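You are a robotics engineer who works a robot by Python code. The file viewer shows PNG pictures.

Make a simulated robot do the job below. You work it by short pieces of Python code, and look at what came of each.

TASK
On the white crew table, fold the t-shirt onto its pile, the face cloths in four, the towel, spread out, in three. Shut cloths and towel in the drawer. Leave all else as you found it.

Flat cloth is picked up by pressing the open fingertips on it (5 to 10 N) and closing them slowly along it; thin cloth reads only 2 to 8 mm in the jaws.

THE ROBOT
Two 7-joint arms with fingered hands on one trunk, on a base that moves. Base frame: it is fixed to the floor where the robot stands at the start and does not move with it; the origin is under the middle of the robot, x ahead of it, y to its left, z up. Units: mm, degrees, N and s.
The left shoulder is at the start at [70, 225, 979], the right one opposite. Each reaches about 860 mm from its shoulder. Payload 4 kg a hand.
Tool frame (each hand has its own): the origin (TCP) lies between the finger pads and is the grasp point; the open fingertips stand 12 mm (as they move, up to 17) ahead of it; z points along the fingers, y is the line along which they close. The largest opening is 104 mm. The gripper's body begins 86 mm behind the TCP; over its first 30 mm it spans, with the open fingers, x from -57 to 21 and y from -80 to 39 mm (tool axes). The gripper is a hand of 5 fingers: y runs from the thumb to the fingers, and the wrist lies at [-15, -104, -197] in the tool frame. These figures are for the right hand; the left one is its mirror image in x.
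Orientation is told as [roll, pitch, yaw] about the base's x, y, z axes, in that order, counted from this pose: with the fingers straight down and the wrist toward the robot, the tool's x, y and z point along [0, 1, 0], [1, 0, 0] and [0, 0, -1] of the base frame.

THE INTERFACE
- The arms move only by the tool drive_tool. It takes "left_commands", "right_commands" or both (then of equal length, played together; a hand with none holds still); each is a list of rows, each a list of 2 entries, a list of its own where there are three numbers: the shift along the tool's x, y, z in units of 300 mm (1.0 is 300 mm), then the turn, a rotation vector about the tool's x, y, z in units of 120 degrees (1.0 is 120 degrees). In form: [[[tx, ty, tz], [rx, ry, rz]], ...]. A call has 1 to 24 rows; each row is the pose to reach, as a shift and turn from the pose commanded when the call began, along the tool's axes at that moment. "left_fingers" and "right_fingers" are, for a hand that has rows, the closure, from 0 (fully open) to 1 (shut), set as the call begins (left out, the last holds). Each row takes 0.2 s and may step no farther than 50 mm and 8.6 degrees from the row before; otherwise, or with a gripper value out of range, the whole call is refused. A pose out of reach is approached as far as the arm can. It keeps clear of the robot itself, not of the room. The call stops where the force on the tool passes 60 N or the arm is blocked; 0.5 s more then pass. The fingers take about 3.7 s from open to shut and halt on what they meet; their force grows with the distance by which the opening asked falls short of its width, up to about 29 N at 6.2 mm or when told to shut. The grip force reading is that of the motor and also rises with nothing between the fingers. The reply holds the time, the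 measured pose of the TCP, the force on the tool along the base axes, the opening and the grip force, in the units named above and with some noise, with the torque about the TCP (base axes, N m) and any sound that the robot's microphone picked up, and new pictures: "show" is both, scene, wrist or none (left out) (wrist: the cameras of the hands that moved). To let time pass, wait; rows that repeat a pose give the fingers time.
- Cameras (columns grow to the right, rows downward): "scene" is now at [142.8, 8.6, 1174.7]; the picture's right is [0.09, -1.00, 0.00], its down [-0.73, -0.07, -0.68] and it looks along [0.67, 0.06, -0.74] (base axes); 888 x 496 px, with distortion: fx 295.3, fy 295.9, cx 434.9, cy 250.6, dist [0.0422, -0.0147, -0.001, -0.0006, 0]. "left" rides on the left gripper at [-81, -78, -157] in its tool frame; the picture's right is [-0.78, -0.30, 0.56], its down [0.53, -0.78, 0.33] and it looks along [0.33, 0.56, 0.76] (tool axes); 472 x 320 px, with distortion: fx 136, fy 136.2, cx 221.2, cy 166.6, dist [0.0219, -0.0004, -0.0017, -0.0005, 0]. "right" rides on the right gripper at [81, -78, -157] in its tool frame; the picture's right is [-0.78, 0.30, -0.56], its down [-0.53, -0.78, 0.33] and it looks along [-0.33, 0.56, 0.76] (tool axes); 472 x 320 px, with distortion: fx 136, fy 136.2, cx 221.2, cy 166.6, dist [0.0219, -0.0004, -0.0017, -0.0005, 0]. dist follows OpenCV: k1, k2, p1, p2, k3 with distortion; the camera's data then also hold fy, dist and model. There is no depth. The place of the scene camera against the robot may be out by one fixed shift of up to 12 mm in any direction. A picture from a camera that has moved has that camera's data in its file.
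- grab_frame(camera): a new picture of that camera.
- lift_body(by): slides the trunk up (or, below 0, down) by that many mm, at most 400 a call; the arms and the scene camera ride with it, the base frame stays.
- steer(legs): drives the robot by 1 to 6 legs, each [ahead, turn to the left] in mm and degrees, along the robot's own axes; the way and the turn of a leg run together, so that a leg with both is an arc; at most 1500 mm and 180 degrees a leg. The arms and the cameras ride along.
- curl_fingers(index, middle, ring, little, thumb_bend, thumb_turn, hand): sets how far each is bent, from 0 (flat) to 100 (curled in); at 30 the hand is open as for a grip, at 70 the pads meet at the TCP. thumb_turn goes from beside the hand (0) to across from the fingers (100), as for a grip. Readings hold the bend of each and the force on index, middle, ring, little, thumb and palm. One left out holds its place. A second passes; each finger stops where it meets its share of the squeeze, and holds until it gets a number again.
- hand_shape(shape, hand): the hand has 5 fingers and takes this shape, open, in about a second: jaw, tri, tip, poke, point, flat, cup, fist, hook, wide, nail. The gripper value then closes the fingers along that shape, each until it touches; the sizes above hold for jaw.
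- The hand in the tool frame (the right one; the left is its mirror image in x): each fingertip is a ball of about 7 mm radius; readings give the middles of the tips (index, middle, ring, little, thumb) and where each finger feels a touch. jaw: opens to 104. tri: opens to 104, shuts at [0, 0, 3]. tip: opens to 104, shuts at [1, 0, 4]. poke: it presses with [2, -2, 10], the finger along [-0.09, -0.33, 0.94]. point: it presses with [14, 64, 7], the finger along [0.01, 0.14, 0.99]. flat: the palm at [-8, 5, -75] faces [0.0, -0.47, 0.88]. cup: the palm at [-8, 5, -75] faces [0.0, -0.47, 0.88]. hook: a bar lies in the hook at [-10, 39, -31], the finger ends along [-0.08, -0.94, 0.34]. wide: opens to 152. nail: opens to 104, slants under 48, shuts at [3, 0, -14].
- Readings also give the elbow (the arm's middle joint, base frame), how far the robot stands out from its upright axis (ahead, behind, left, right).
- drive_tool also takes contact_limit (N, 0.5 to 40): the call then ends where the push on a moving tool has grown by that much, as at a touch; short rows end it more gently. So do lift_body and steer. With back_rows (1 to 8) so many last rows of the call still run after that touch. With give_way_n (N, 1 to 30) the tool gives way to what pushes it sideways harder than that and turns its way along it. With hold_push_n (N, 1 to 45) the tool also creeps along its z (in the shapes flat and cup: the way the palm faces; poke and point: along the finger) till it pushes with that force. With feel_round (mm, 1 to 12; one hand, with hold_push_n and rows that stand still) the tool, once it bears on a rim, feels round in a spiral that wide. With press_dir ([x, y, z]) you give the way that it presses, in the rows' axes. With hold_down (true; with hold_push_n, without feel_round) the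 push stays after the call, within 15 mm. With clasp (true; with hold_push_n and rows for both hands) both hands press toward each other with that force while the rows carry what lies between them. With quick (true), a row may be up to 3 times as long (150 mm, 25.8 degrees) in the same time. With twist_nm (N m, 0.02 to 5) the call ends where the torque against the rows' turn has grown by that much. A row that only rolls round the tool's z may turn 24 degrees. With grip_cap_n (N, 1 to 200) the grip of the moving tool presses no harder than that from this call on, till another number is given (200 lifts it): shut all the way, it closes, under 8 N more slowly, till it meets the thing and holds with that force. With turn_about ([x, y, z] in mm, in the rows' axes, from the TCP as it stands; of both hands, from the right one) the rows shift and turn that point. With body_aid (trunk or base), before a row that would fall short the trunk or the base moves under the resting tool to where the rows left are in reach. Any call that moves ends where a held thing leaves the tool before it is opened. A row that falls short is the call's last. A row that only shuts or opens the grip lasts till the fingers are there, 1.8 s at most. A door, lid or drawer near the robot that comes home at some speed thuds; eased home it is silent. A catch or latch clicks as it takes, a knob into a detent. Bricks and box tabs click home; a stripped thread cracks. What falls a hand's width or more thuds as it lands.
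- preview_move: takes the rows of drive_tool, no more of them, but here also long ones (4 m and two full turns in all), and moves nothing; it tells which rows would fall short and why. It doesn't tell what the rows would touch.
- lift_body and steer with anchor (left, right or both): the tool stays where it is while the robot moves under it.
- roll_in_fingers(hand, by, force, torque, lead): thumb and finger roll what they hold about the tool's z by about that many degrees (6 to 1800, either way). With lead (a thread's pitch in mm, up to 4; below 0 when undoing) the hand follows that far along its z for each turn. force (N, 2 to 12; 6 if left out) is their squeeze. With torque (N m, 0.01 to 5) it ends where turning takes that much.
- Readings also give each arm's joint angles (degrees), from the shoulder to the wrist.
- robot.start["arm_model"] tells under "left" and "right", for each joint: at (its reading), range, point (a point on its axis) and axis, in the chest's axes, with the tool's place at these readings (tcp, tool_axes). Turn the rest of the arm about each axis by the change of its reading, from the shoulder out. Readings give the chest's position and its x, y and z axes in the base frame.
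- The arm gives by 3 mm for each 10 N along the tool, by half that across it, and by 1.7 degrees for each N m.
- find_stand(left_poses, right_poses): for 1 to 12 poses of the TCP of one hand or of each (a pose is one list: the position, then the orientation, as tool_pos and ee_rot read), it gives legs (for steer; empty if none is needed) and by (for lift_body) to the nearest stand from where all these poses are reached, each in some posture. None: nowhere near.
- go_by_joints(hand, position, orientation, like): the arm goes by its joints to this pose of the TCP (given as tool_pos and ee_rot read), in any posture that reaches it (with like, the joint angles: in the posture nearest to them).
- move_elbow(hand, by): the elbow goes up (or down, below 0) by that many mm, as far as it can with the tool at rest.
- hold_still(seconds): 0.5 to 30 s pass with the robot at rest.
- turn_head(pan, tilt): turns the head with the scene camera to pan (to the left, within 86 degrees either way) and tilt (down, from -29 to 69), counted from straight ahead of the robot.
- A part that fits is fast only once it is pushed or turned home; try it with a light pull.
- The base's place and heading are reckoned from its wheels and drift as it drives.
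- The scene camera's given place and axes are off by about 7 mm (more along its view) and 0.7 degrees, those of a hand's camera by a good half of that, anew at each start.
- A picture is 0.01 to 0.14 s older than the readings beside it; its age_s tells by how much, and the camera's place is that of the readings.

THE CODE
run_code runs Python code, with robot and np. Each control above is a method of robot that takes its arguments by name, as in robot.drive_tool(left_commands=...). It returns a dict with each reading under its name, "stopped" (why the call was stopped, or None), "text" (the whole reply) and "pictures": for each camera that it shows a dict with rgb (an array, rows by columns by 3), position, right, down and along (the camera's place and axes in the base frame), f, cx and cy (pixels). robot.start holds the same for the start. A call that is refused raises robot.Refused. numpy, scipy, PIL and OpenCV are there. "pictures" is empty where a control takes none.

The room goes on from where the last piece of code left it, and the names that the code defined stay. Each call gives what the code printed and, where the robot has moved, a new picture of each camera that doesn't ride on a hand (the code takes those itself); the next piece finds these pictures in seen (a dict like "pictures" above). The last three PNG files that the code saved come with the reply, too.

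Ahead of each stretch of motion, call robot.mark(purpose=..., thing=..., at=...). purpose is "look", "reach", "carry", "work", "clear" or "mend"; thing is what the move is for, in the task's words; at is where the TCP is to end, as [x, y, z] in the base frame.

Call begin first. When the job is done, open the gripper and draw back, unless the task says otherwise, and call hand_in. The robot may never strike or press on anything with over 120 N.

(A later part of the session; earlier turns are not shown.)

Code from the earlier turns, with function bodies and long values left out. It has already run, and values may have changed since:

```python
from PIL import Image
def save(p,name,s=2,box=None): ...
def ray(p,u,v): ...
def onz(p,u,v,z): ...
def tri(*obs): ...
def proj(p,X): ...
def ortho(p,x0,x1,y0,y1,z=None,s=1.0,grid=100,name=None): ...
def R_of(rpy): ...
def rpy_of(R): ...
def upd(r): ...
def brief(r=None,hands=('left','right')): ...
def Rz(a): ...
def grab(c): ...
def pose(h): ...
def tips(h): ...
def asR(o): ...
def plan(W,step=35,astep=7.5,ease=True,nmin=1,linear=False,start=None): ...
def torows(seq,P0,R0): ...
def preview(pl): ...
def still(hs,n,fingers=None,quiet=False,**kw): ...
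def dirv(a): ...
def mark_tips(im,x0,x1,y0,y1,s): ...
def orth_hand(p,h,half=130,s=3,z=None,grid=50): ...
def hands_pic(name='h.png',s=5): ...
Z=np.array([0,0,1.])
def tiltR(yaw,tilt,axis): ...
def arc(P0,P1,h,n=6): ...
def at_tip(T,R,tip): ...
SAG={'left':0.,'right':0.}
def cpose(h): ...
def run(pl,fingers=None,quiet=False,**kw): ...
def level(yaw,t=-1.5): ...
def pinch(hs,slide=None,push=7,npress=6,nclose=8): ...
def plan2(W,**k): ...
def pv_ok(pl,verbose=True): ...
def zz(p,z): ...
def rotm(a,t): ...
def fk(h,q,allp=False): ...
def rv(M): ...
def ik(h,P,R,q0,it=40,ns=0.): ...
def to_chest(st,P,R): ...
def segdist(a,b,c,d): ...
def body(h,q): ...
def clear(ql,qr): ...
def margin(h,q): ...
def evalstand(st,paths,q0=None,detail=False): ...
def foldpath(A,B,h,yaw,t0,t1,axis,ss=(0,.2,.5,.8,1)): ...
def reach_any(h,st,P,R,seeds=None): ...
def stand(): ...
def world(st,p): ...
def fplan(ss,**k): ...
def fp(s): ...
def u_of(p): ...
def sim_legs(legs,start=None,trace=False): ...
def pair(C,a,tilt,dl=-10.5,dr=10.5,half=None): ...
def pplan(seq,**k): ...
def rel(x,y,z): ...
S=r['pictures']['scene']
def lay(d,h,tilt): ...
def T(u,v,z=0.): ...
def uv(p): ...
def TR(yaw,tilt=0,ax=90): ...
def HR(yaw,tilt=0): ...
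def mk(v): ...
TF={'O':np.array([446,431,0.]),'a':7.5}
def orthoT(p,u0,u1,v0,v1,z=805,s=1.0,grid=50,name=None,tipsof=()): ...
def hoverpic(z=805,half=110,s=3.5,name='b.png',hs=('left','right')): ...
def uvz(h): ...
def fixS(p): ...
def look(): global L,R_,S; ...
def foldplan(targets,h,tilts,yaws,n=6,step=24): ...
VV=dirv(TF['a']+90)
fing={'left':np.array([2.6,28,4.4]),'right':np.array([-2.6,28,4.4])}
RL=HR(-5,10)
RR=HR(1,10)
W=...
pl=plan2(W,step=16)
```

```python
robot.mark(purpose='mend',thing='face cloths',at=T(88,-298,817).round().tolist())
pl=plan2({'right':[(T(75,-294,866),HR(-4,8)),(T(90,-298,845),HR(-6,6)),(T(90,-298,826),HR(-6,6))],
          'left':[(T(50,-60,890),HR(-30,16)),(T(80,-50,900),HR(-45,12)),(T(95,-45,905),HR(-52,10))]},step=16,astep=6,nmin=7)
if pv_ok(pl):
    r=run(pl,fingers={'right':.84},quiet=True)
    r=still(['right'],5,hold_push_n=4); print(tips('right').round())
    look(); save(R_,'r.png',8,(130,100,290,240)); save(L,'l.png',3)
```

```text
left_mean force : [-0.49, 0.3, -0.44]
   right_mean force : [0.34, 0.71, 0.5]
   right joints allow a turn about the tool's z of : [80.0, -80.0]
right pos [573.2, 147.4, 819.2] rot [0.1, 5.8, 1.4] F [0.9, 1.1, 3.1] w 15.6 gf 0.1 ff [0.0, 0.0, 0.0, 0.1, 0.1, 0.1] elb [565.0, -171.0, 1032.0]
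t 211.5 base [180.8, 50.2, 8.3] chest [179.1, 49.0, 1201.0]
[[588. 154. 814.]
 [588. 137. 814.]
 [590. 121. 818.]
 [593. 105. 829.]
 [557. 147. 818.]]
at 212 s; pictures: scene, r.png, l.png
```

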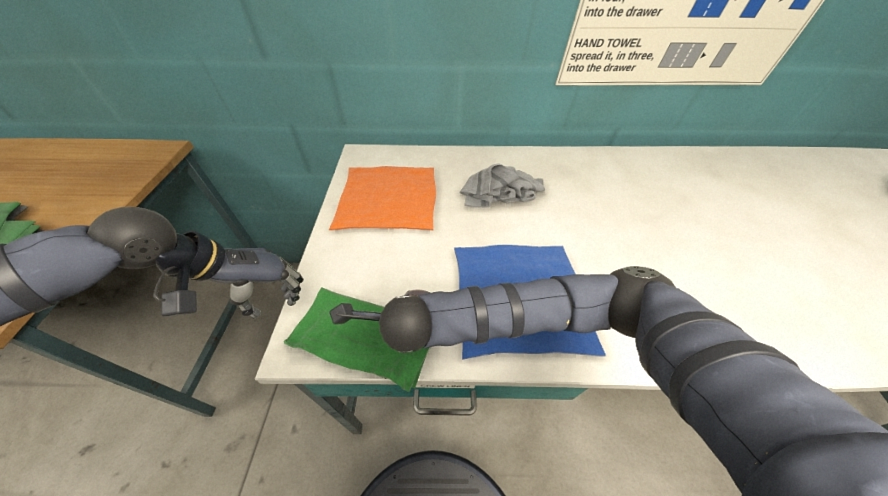

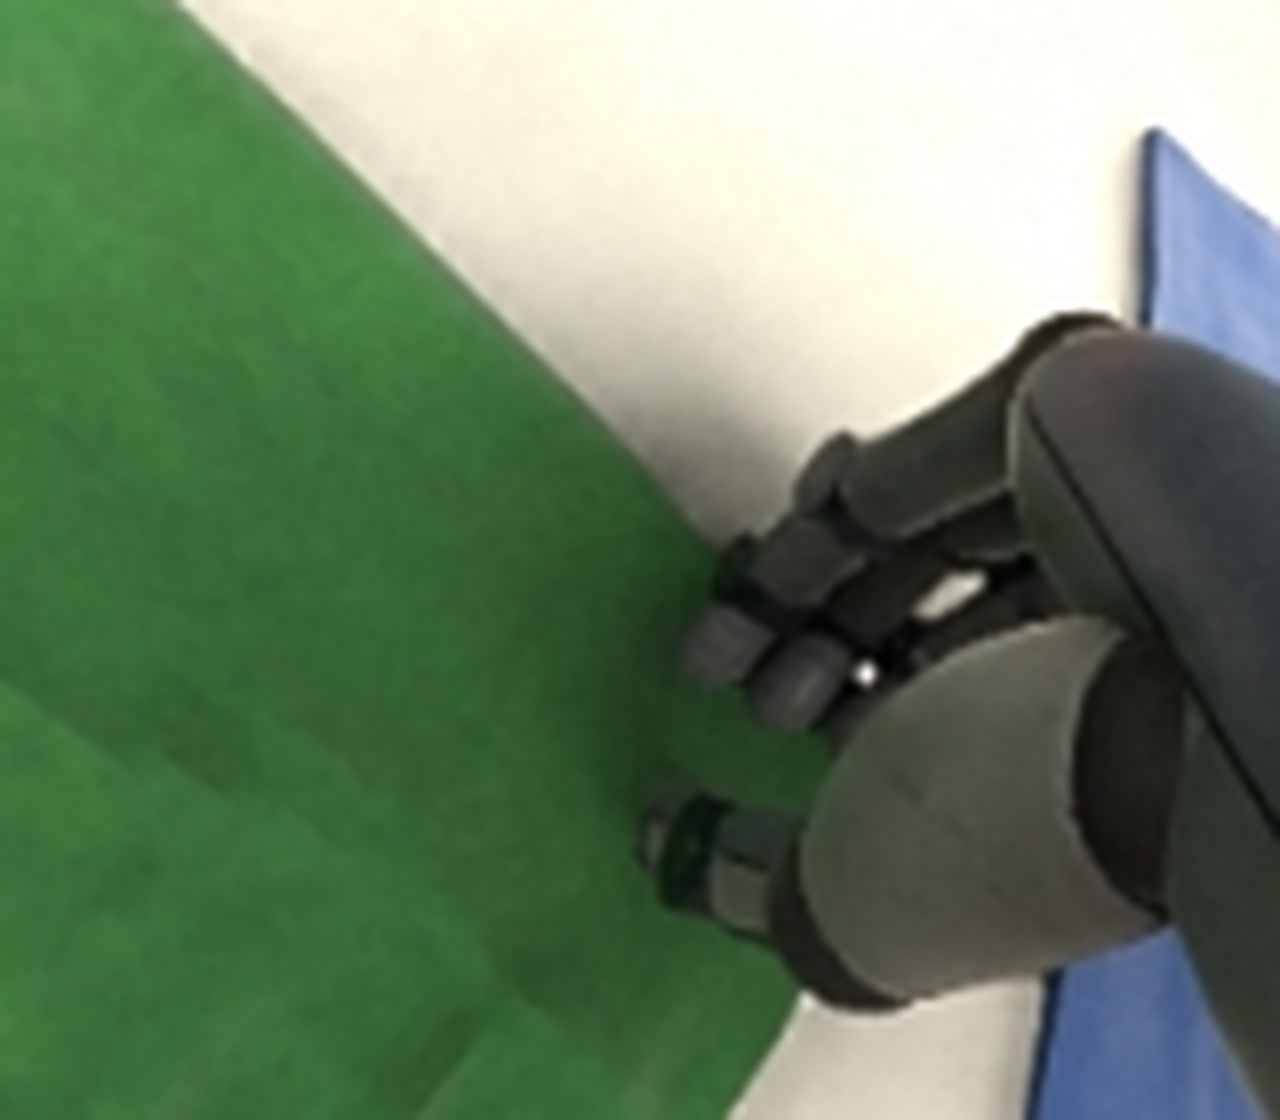

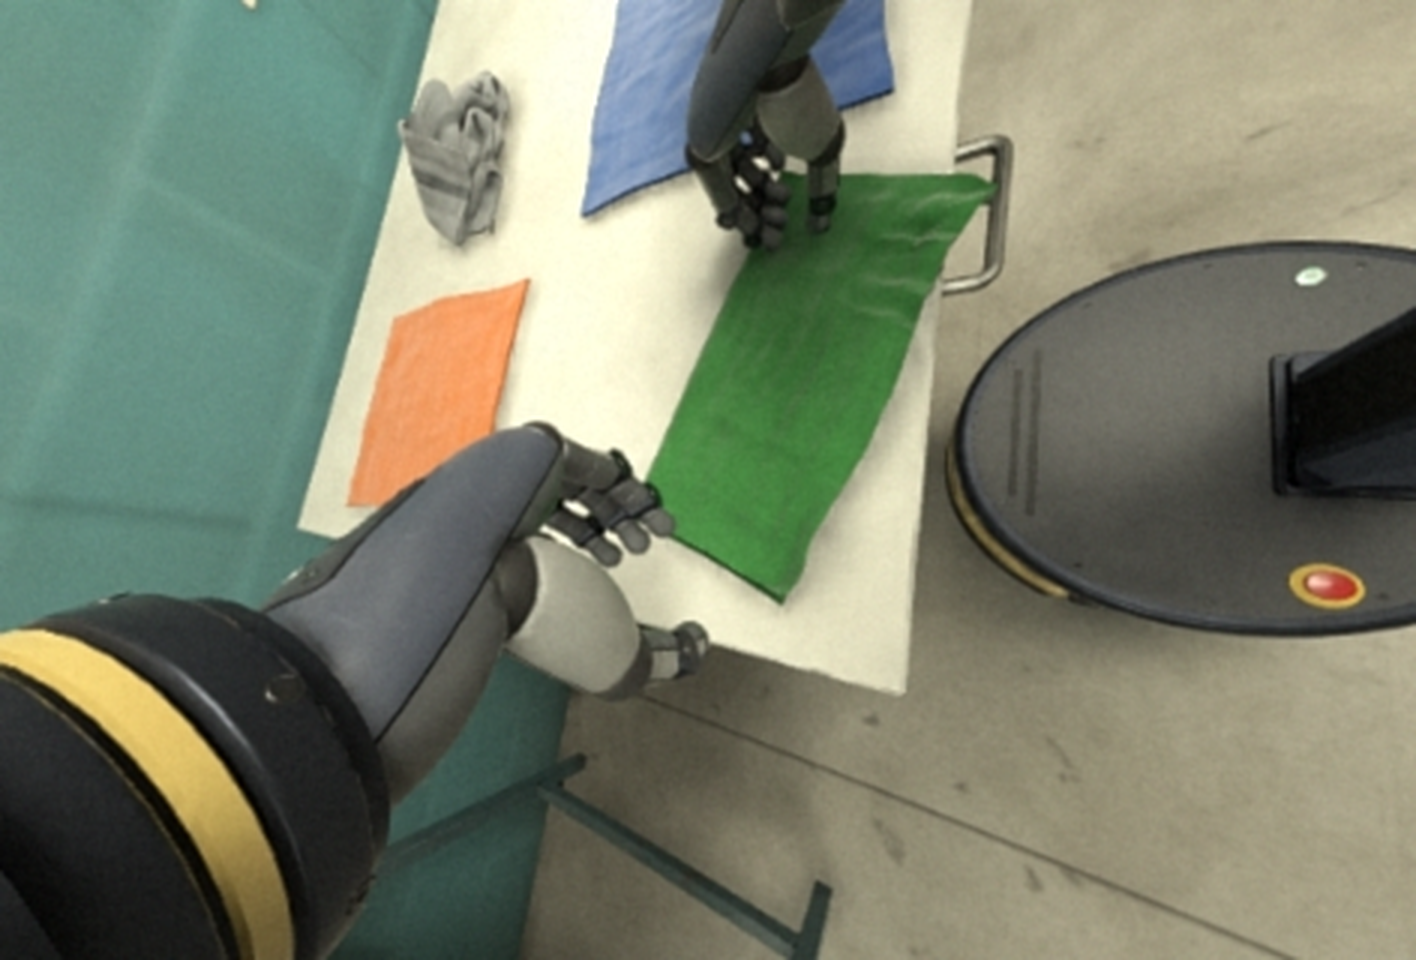

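```python
PR1,RR1=pose('right'); SAG['right']=2.
pl=plan2({'right':[(PR1+RR1[:,2]*2+62*dirv(TF['a']+2)+5*VV,tiltR(TF['a']+4,0,VV)@np.eye(3) if False else HR(3,6))]},step=12)
r=run(pl,hold_push_n=3); SAG['right']=2.
PR1,RR1=pose('right')
robot.mark(purpose='clear',thing='face cloths',at=T(250,-560,900).round().tolist())
pl=plan2({'right':[(PR1+35*Z,RR1),(T(260,-590,900),HR(5,0))]},step=40)
if pv_ok(pl):
    r=run(pl,fingers={'right':.7}); look(); orthoT(S,-50,300,-450,50,z=810,s=2.5,name='a.png'); orthoT(L,-50,300,-450,50,z=810,s=2.5,name='b.png')
```

```text
right joints allow a turn about the tool's z of : [110.0, -190.0]
right pos [632.2, 162.8, 817.7] rot [-0.1, 6.1, 10.6] F [-3.5, -0.2, 6.2] w 15.4 gf 0.1 ff [0.0, 0.0, 0.1, 0.0, 0.1, 0.1] elb [574.0, -176.0, 1049.0]
t 213.4 base [180.7, 50.2, 8.3] chest [178.1, 48.7, 1201.0]
   right joints allow a turn about the tool's z of : [140.0, -190.0]
right pos [781.8, -121.5, 899.3] rot [-0.2, 0.3, 12.2] F [-0.5, 1.6, -1.5] w 30.8 gf 0.1 ff [0.0, 0.0, 0.0, 0.1, 0.1, 0.0] elb [499.0, -404.0, 1137.0]
t 216.7 base [180.8, 50.2, 8.3] chest [179.3, 49.0, 1199.9]
at 217 s; pictures: scene, a.png, b.png
```

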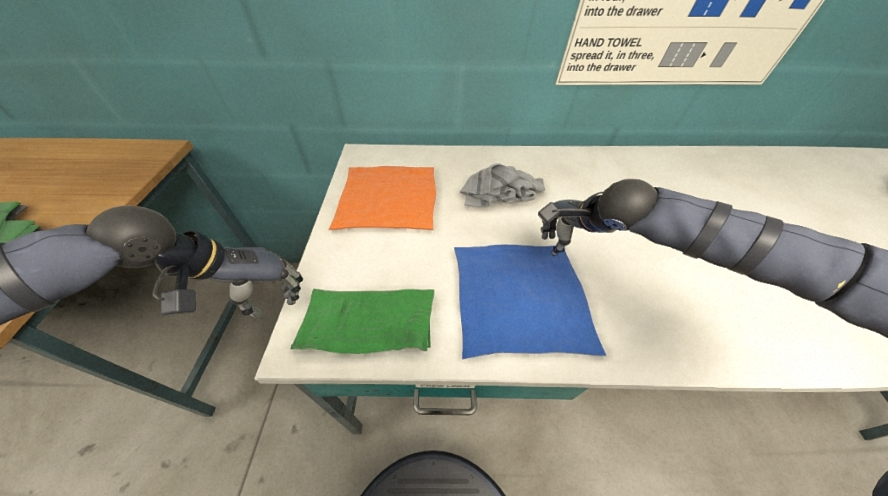

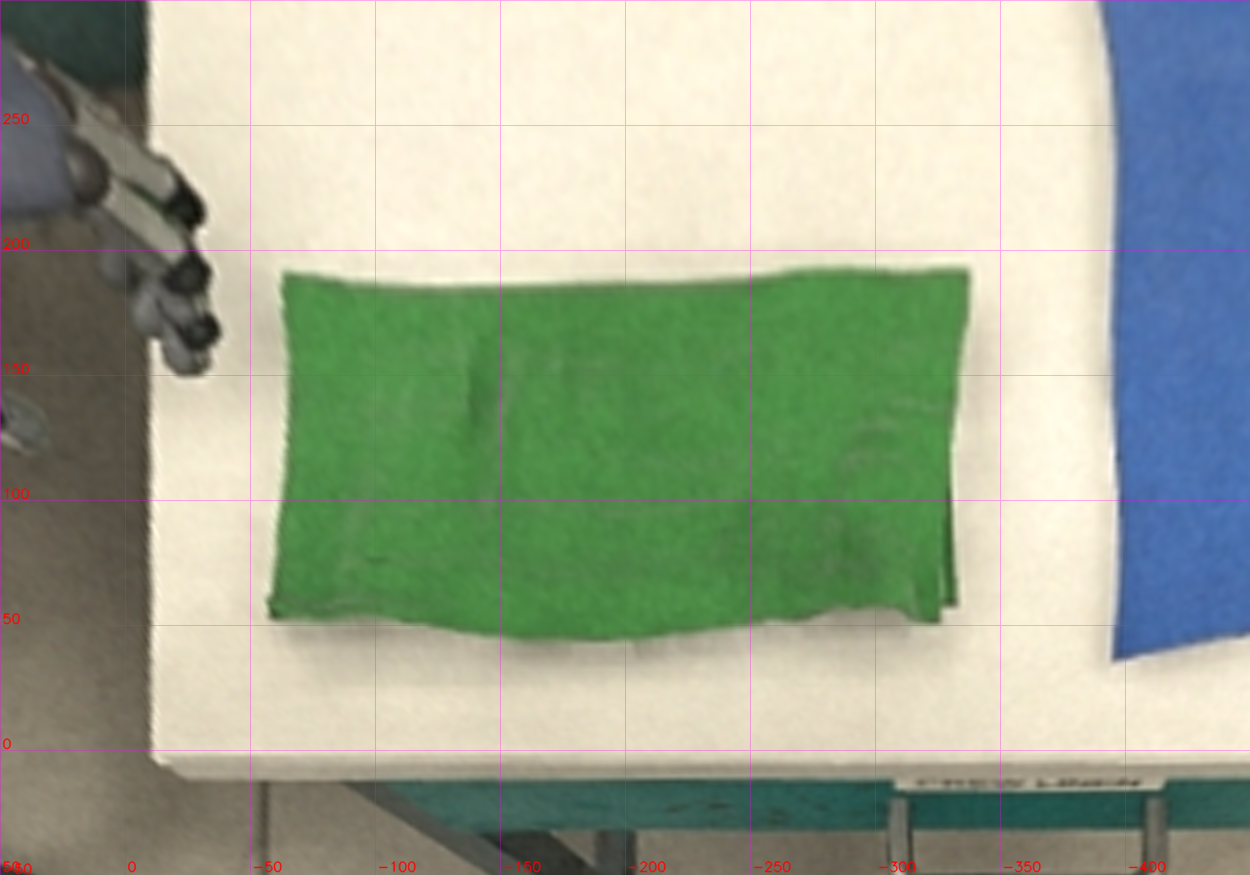

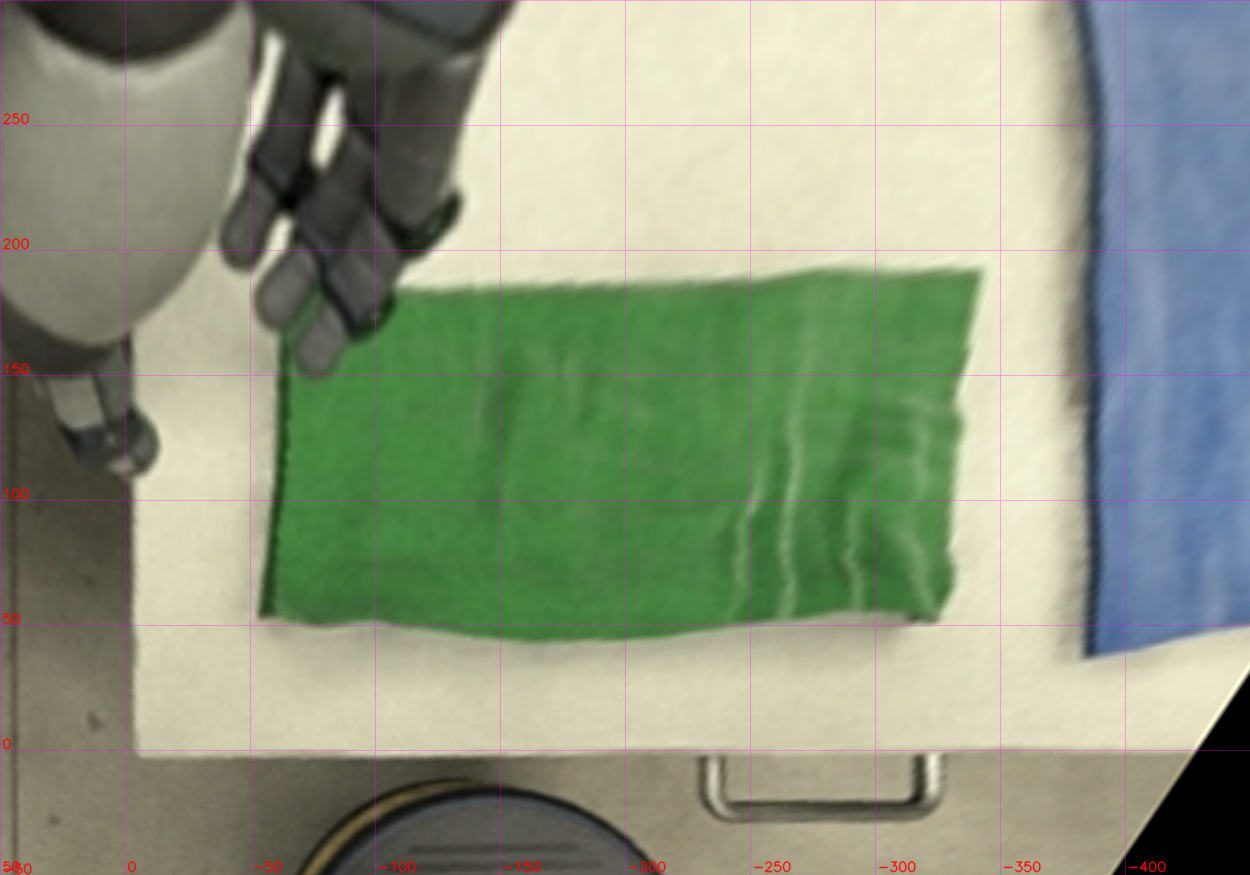

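```python
robot.mark(purpose='reach',thing='face cloths',at=T(115,-320,820).round().tolist())
pl=plan2({'left':[(T(112,-240,885),HR(-80,4)),(T(115,-320,846),HR(-90,2))]},step=38)
if pv_ok(pl):
    r=run(pl,fingers={'left':.73}); look(); hoverpic(z=808,hs=('left',),s=4)
```

```text
left joints allow a turn about the tool's z of : [160.0, -110.0]
left pos [602.0, 128.1, 846.5] rot [0.2, 1.9, -82.5] F [-0.5, 0.9, -0.1] w 28.3 gf 0.0 ff [0.0, 0.0, 0.1, 0.0, 0.0, 0.1] elb [438.0, 489.0, 1070.0]
t 219.0 base [180.7, 50.2, 8.3] chest [179.2, 48.9, 1199.4]
at 219 s; pictures: scene, b.png
```

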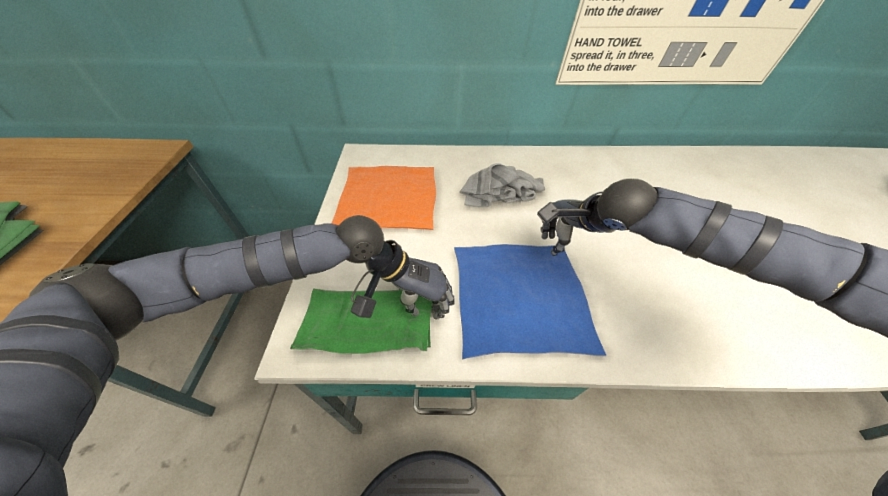

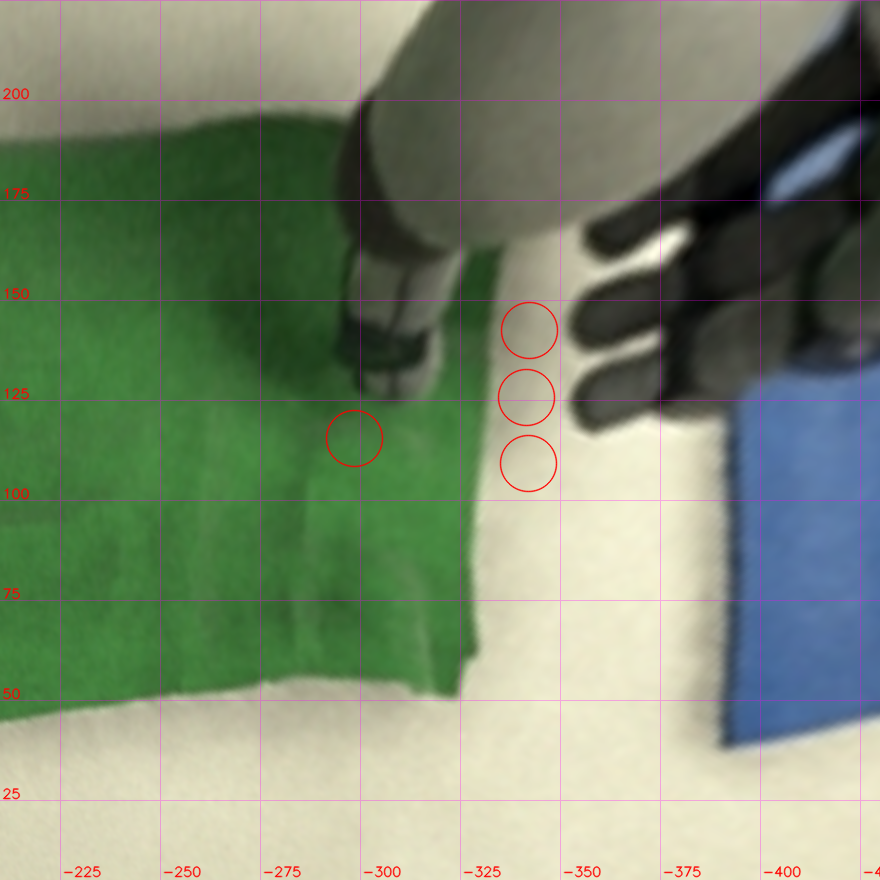

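```python
pl=plan2({'left':[(T(111,-321,827),HR(-92,3))]},step=12); r=run(pl,quiet=True)
r=pinch(['left'],slide={'left':-10},push=7,nclose=7); print(tips('left').round())
look(); Lp=L
robot.mark(purpose='work',thing='face cloths',at=T(111,-85,832).round().tolist())
pl=plan2({'left':[(T(111,-303,845),HR(-91,-2)),(T(111,-275,880),HR(-90,-10))]},step=22); r=run(pl)
look()
Image.fromarray(np.hstack([np.array(Image.fromarray(p_['rgb']).crop((150,90,330,270)).resize((900,900),Image.LANCZOS)) for p_ in(Lp,L)])).save('h.png')
save(S,'s.png',6,(280,230,500,380)); save(R_,'r.png',3)
```

```text
pressed {'left': ([597.7, 127.5, 814.0], [-0.9, -0.8, 6.6], 29.0)}
   left_mean force : [-1.04, -0.24, 6.13]
   right_mean force : [0.13, 0.1, -0.96]
   left joints allow a turn about the tool's z of : [160.0, -120.0]
left pos [596.6, 138.3, 814.2] rot [-0.2, 3.0, -84.4] F [-0.1, 0.4, 5.2] w 0.9 gf 29.0 ff [0.0, 0.0, 0.1, 0.0, 0.0, 0.0] elb [432.0, 489.0, 1058.0]
t 223.5 base [180.8, 50.2, 8.3] chest [178.7, 48.9, 1199.4]
[[592. 133. 811.]
 [610. 135. 810.]
 [624. 140. 814.]
 [639. 141. 826.]
 [596. 150. 812.]]
   left joints allow a turn about the tool's z of : [160.0, -120.0]
left pos [592.4, 172.4, 881.1] rot [0.2, -10.1, -82.5] F [1.4, -0.7, -1.5] w 0.0 gf 28.8 ff [0.1, 0.0, 0.0, 0.0, 0.0, 0.1] elb [380.0, 540.0, 1075.0]
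t 225.1 base [180.8, 50.2, 8.3] chest [179.4, 48.8, 1199.4]
at 225 s; pictures: scene, h.png, s.png, r.png
```

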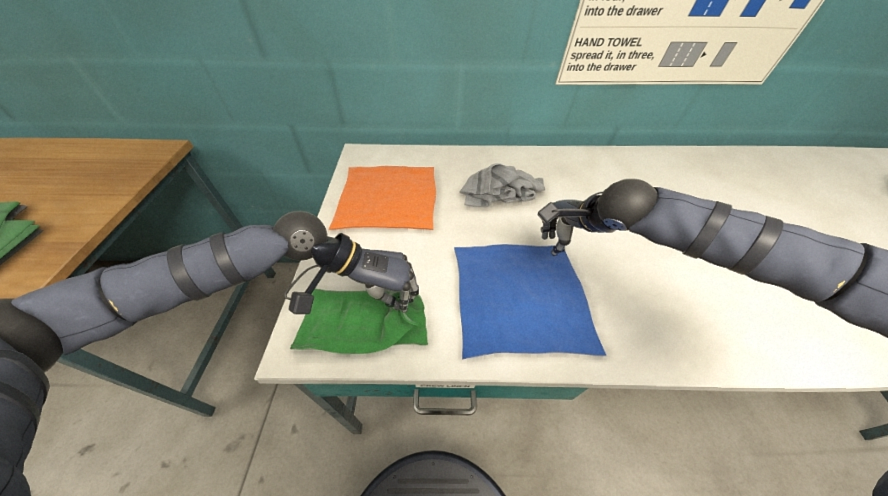

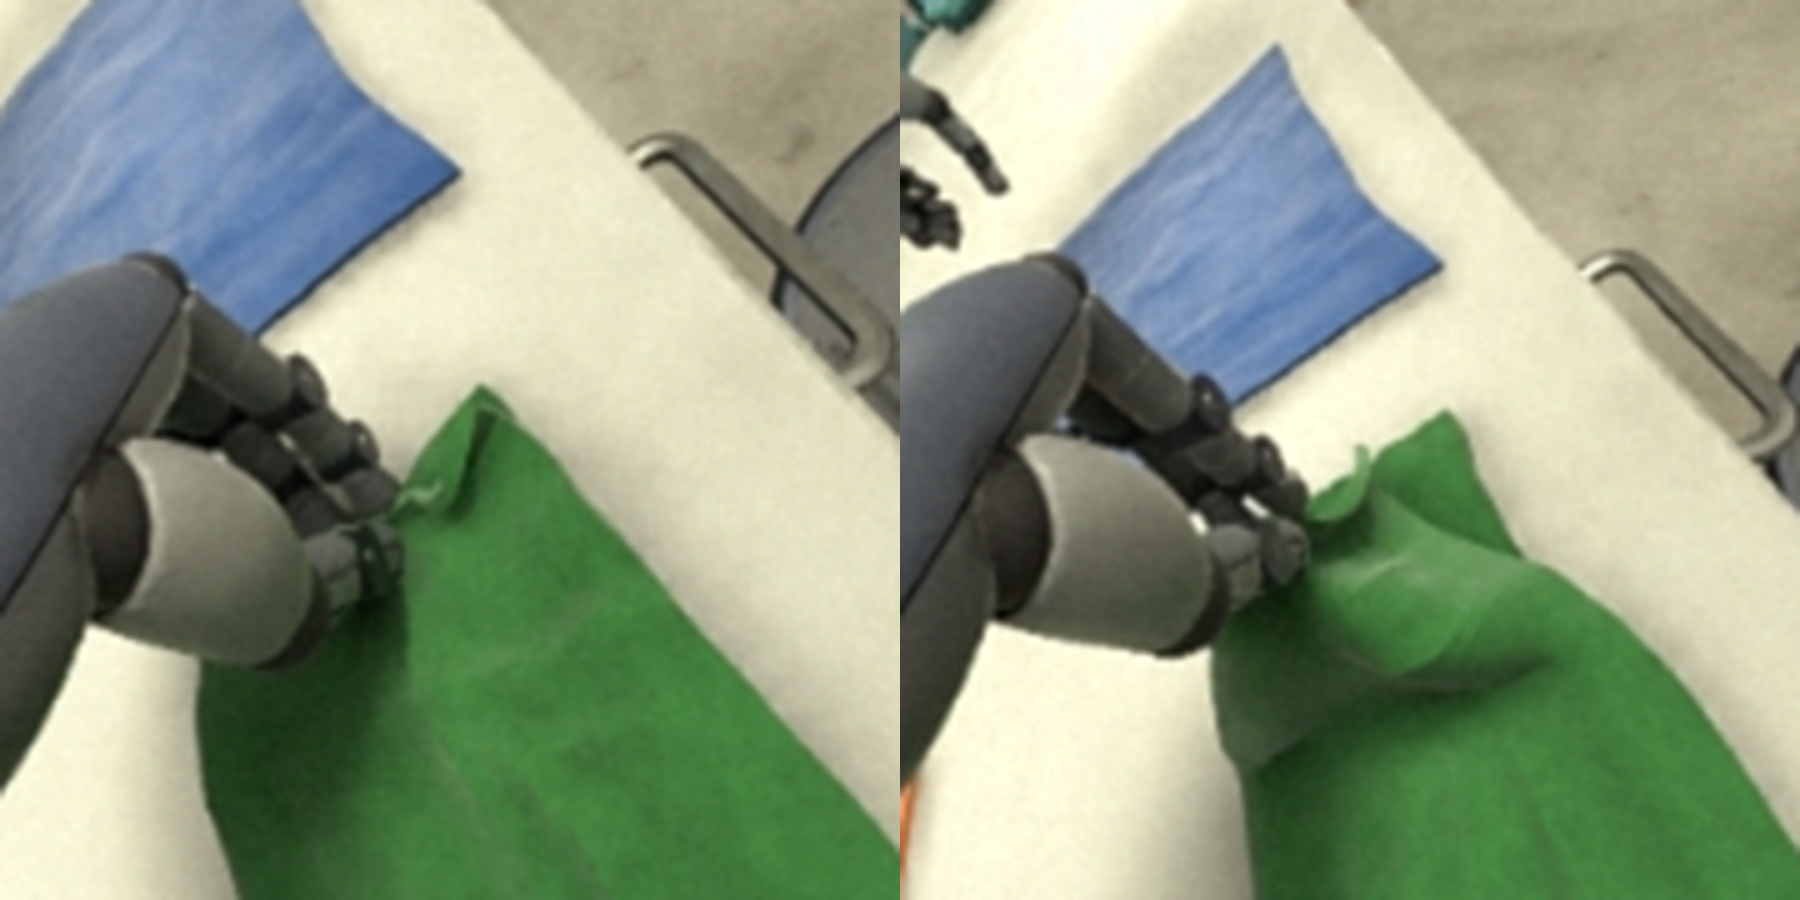

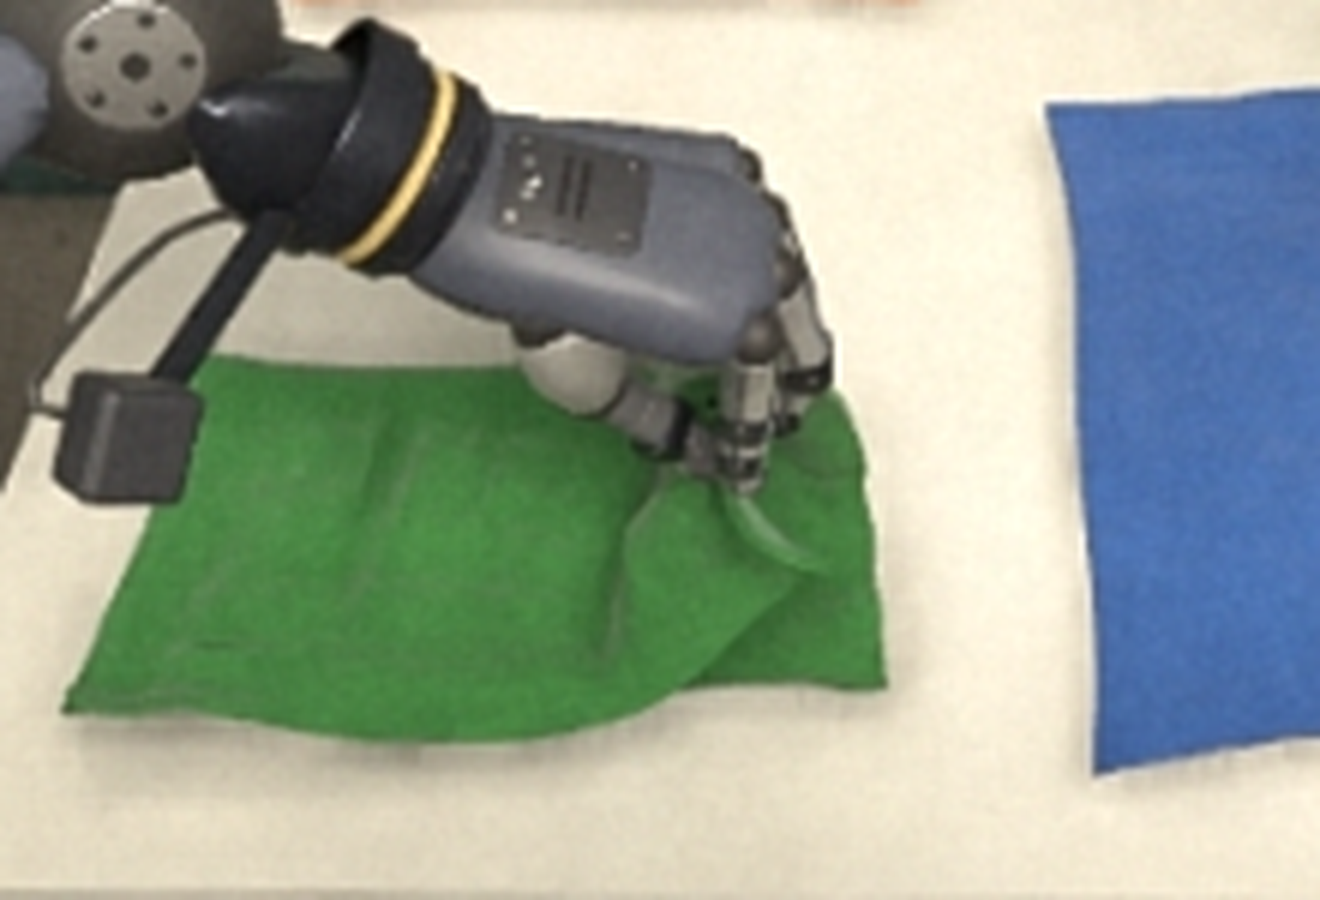

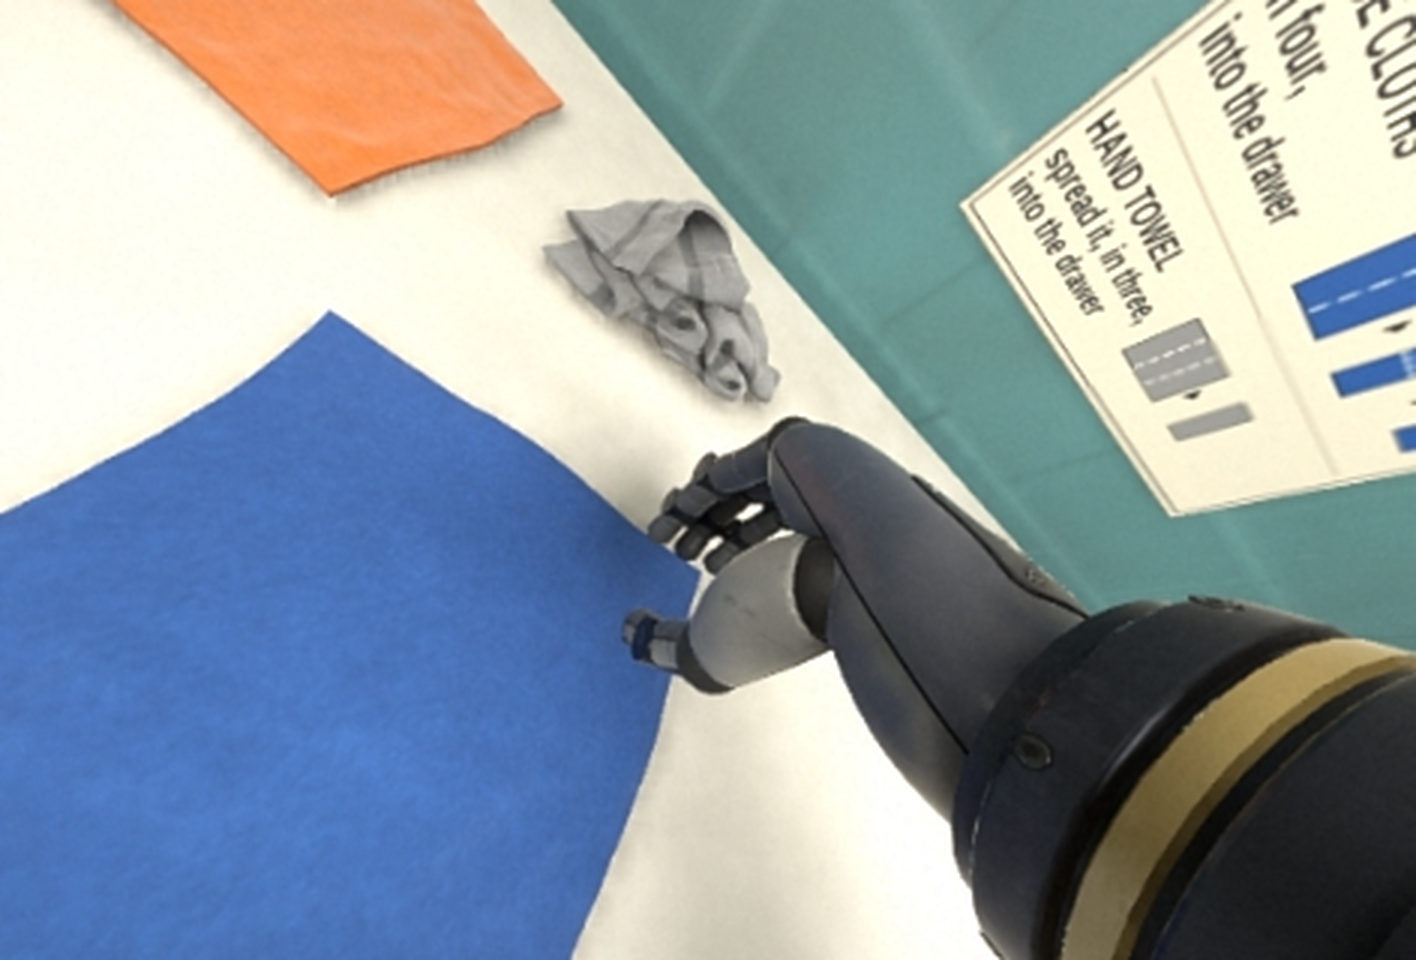

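```python
import inspect
look()
print(uvz('left'), uvz('right'))
save(S,'s.png',2)
hands_pic()
```

```text
[ 111.4 -275.5  881.1] [ 260.8 -591.7  899. ]
at 225 s; pictures: s.png, h.png
```

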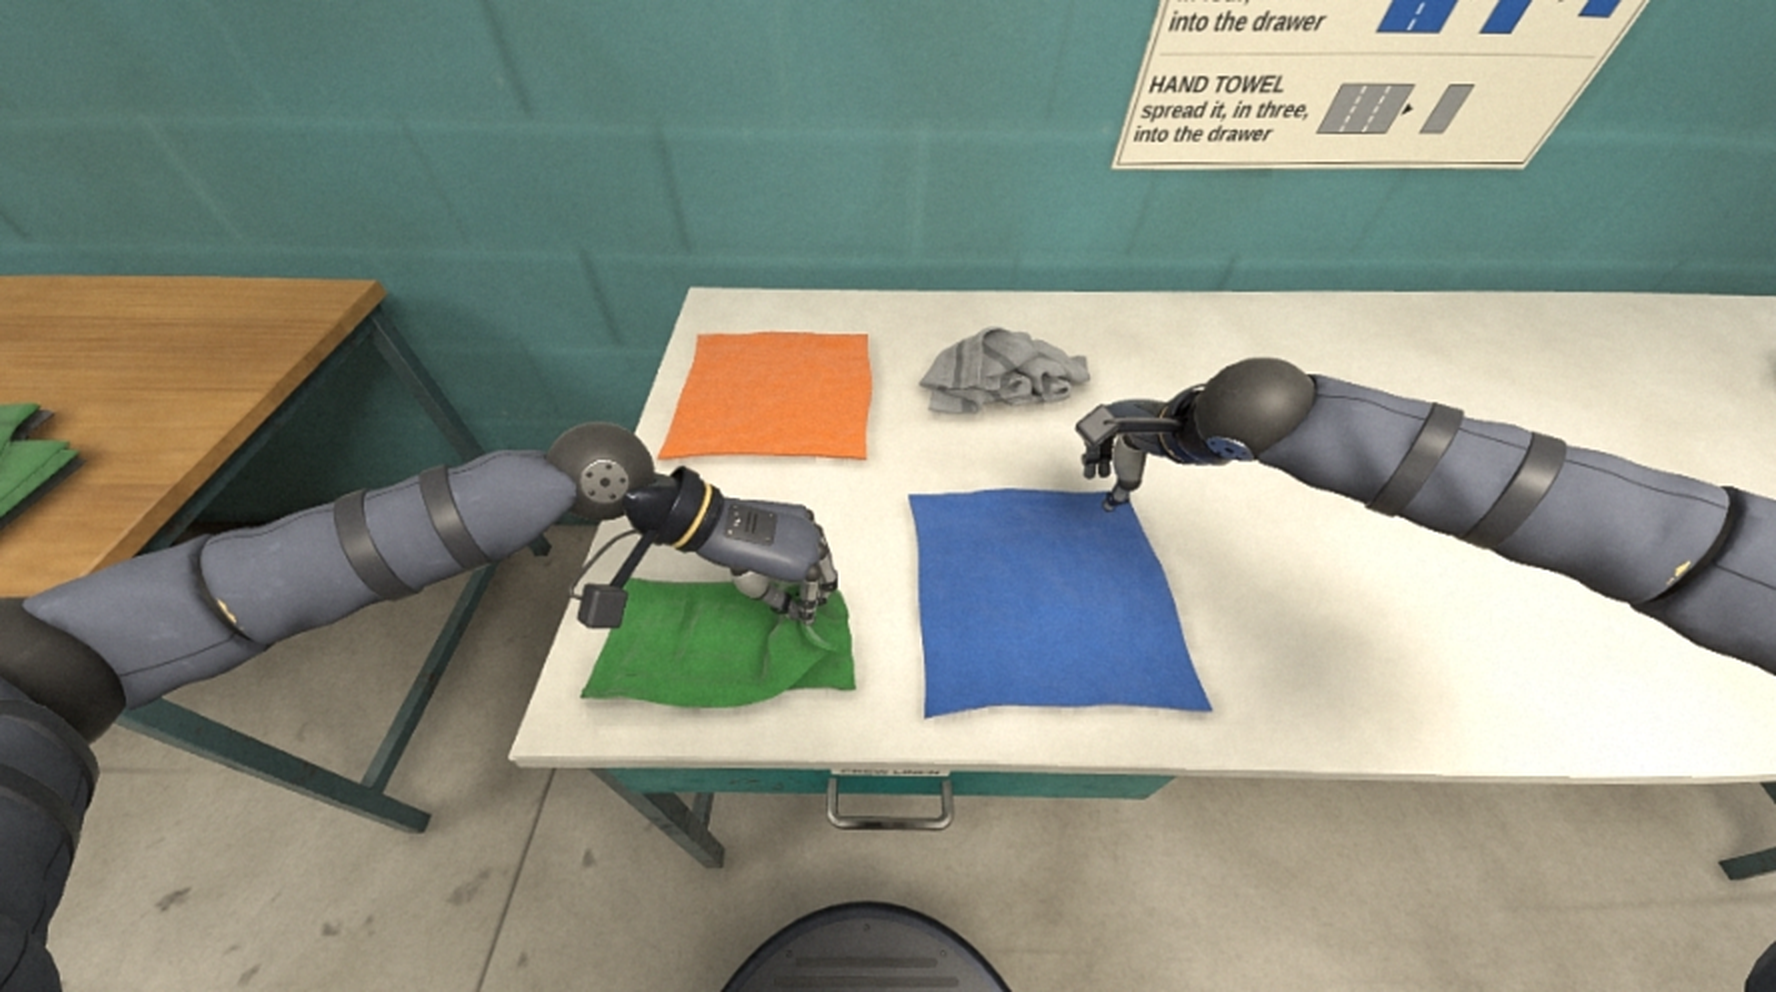

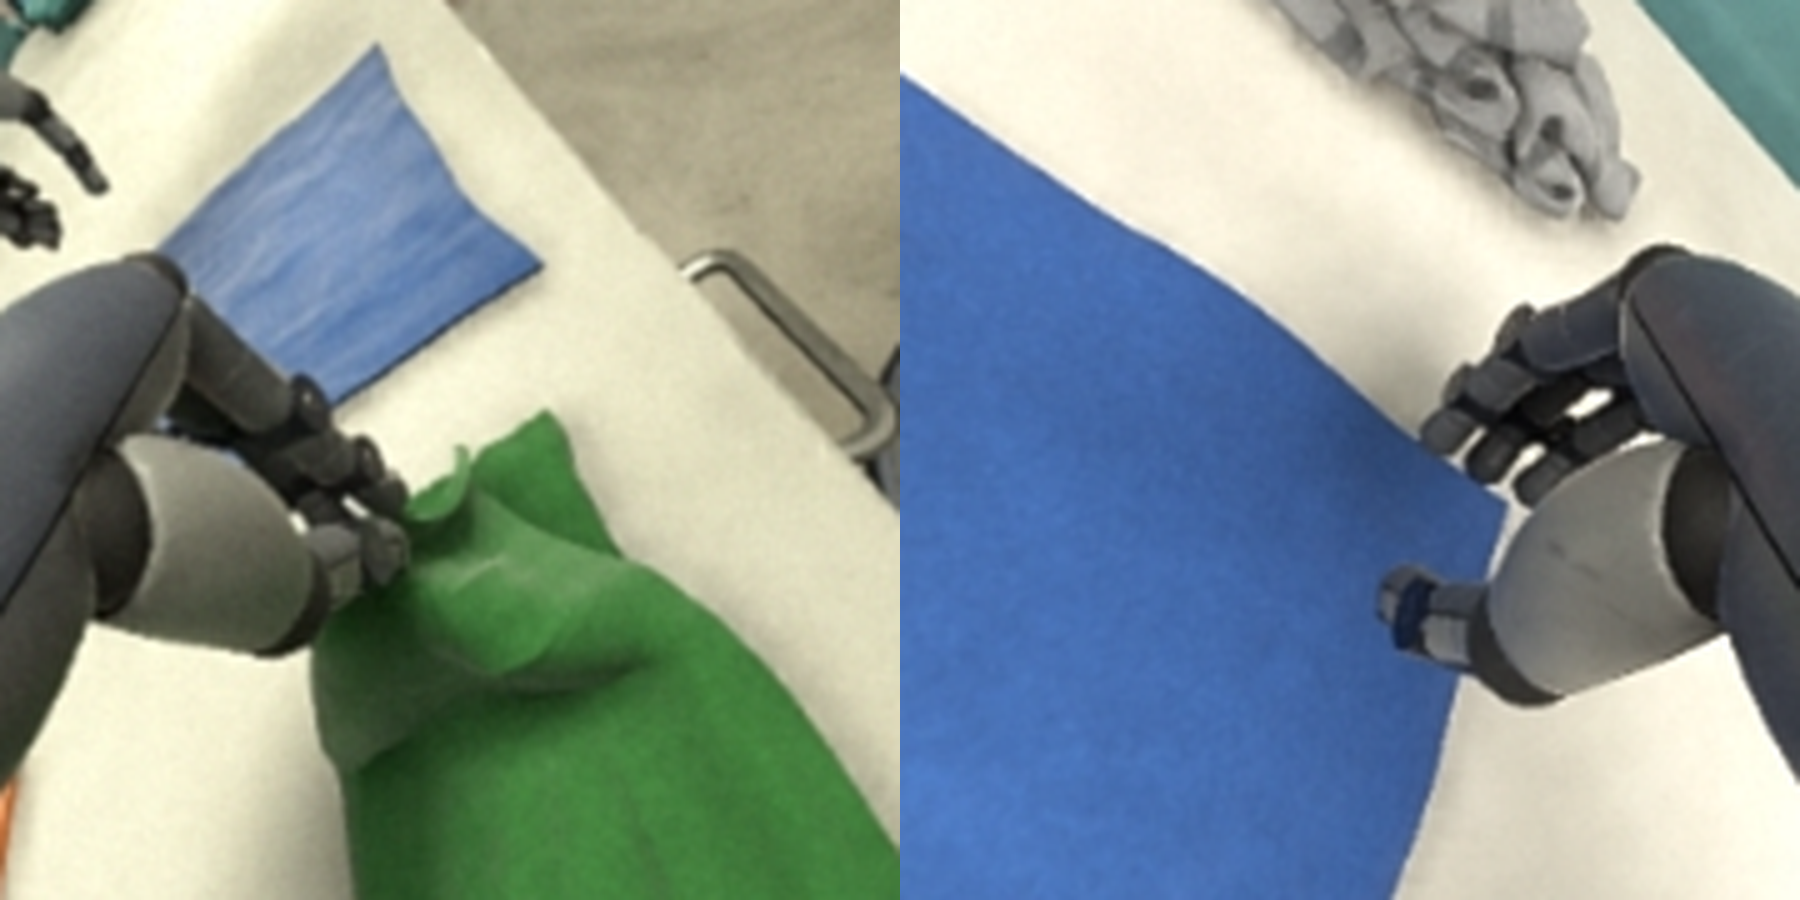

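```python
robot.mark(purpose='mend',thing='green face cloth',at=list(map(float,T(111,-316,823))))
pl=plan2({'left':[(T(111,-302,858),HR(-90,-5)),(T(111,-316,823),HR(-90,0))]},step=16)
r=run(pl)
r=still(['left'],5,fingers={'left':0.62},quiet=True)
pl=plan2({'left':[(T(111,-320,850),HR(-90,0)),(T(113,-290,872),HR(-90,0)),(T(118,-200,865),HR(-90,0))]},step=26)
r=run(pl)
look()
a=orthoT(S,0,260,-380,-10,z=806,s=2.4,grid=25)
b=orthoT(L,0,260,-380,-10,z=806,s=2.4,grid=25,tipsof=('left',))
Image.fromarray(np.hstack([a,b])).save('b.png')
save(L,'l.png',3)
```

```text
left joints allow a turn about the tool's z of : [160.0, -120.0]
left pos [596.2, 132.8, 822.8] rot [-0.4, 0.2, -82.5] F [-0.2, -1.5, -0.1] w 0.0 gf 29.0 ff [0.1, 0.0, 0.0, 0.0, 0.1, 0.0] elb [426.0, 494.0, 1058.0]
t 227.0 base [180.8, 50.2, 8.3] chest [179.3, 48.9, 1199.7]
   left joints allow a turn about the tool's z of : [160.0, -170.0]
left pos [589.4, 248.7, 864.9] rot [0.2, -0.4, -82.6] F [0.2, -1.6, -0.1] w 40.7 gf 0.1 ff [0.0, 0.1, 0.0, 0.1, 0.0, 0.1] elb [360.0, 561.0, 1099.0]
t 230.7 base [180.8, 50.2, 8.3] chest [179.3, 49.0, 1200.6]
at 231 s; pictures: scene, b.png, l.png
```

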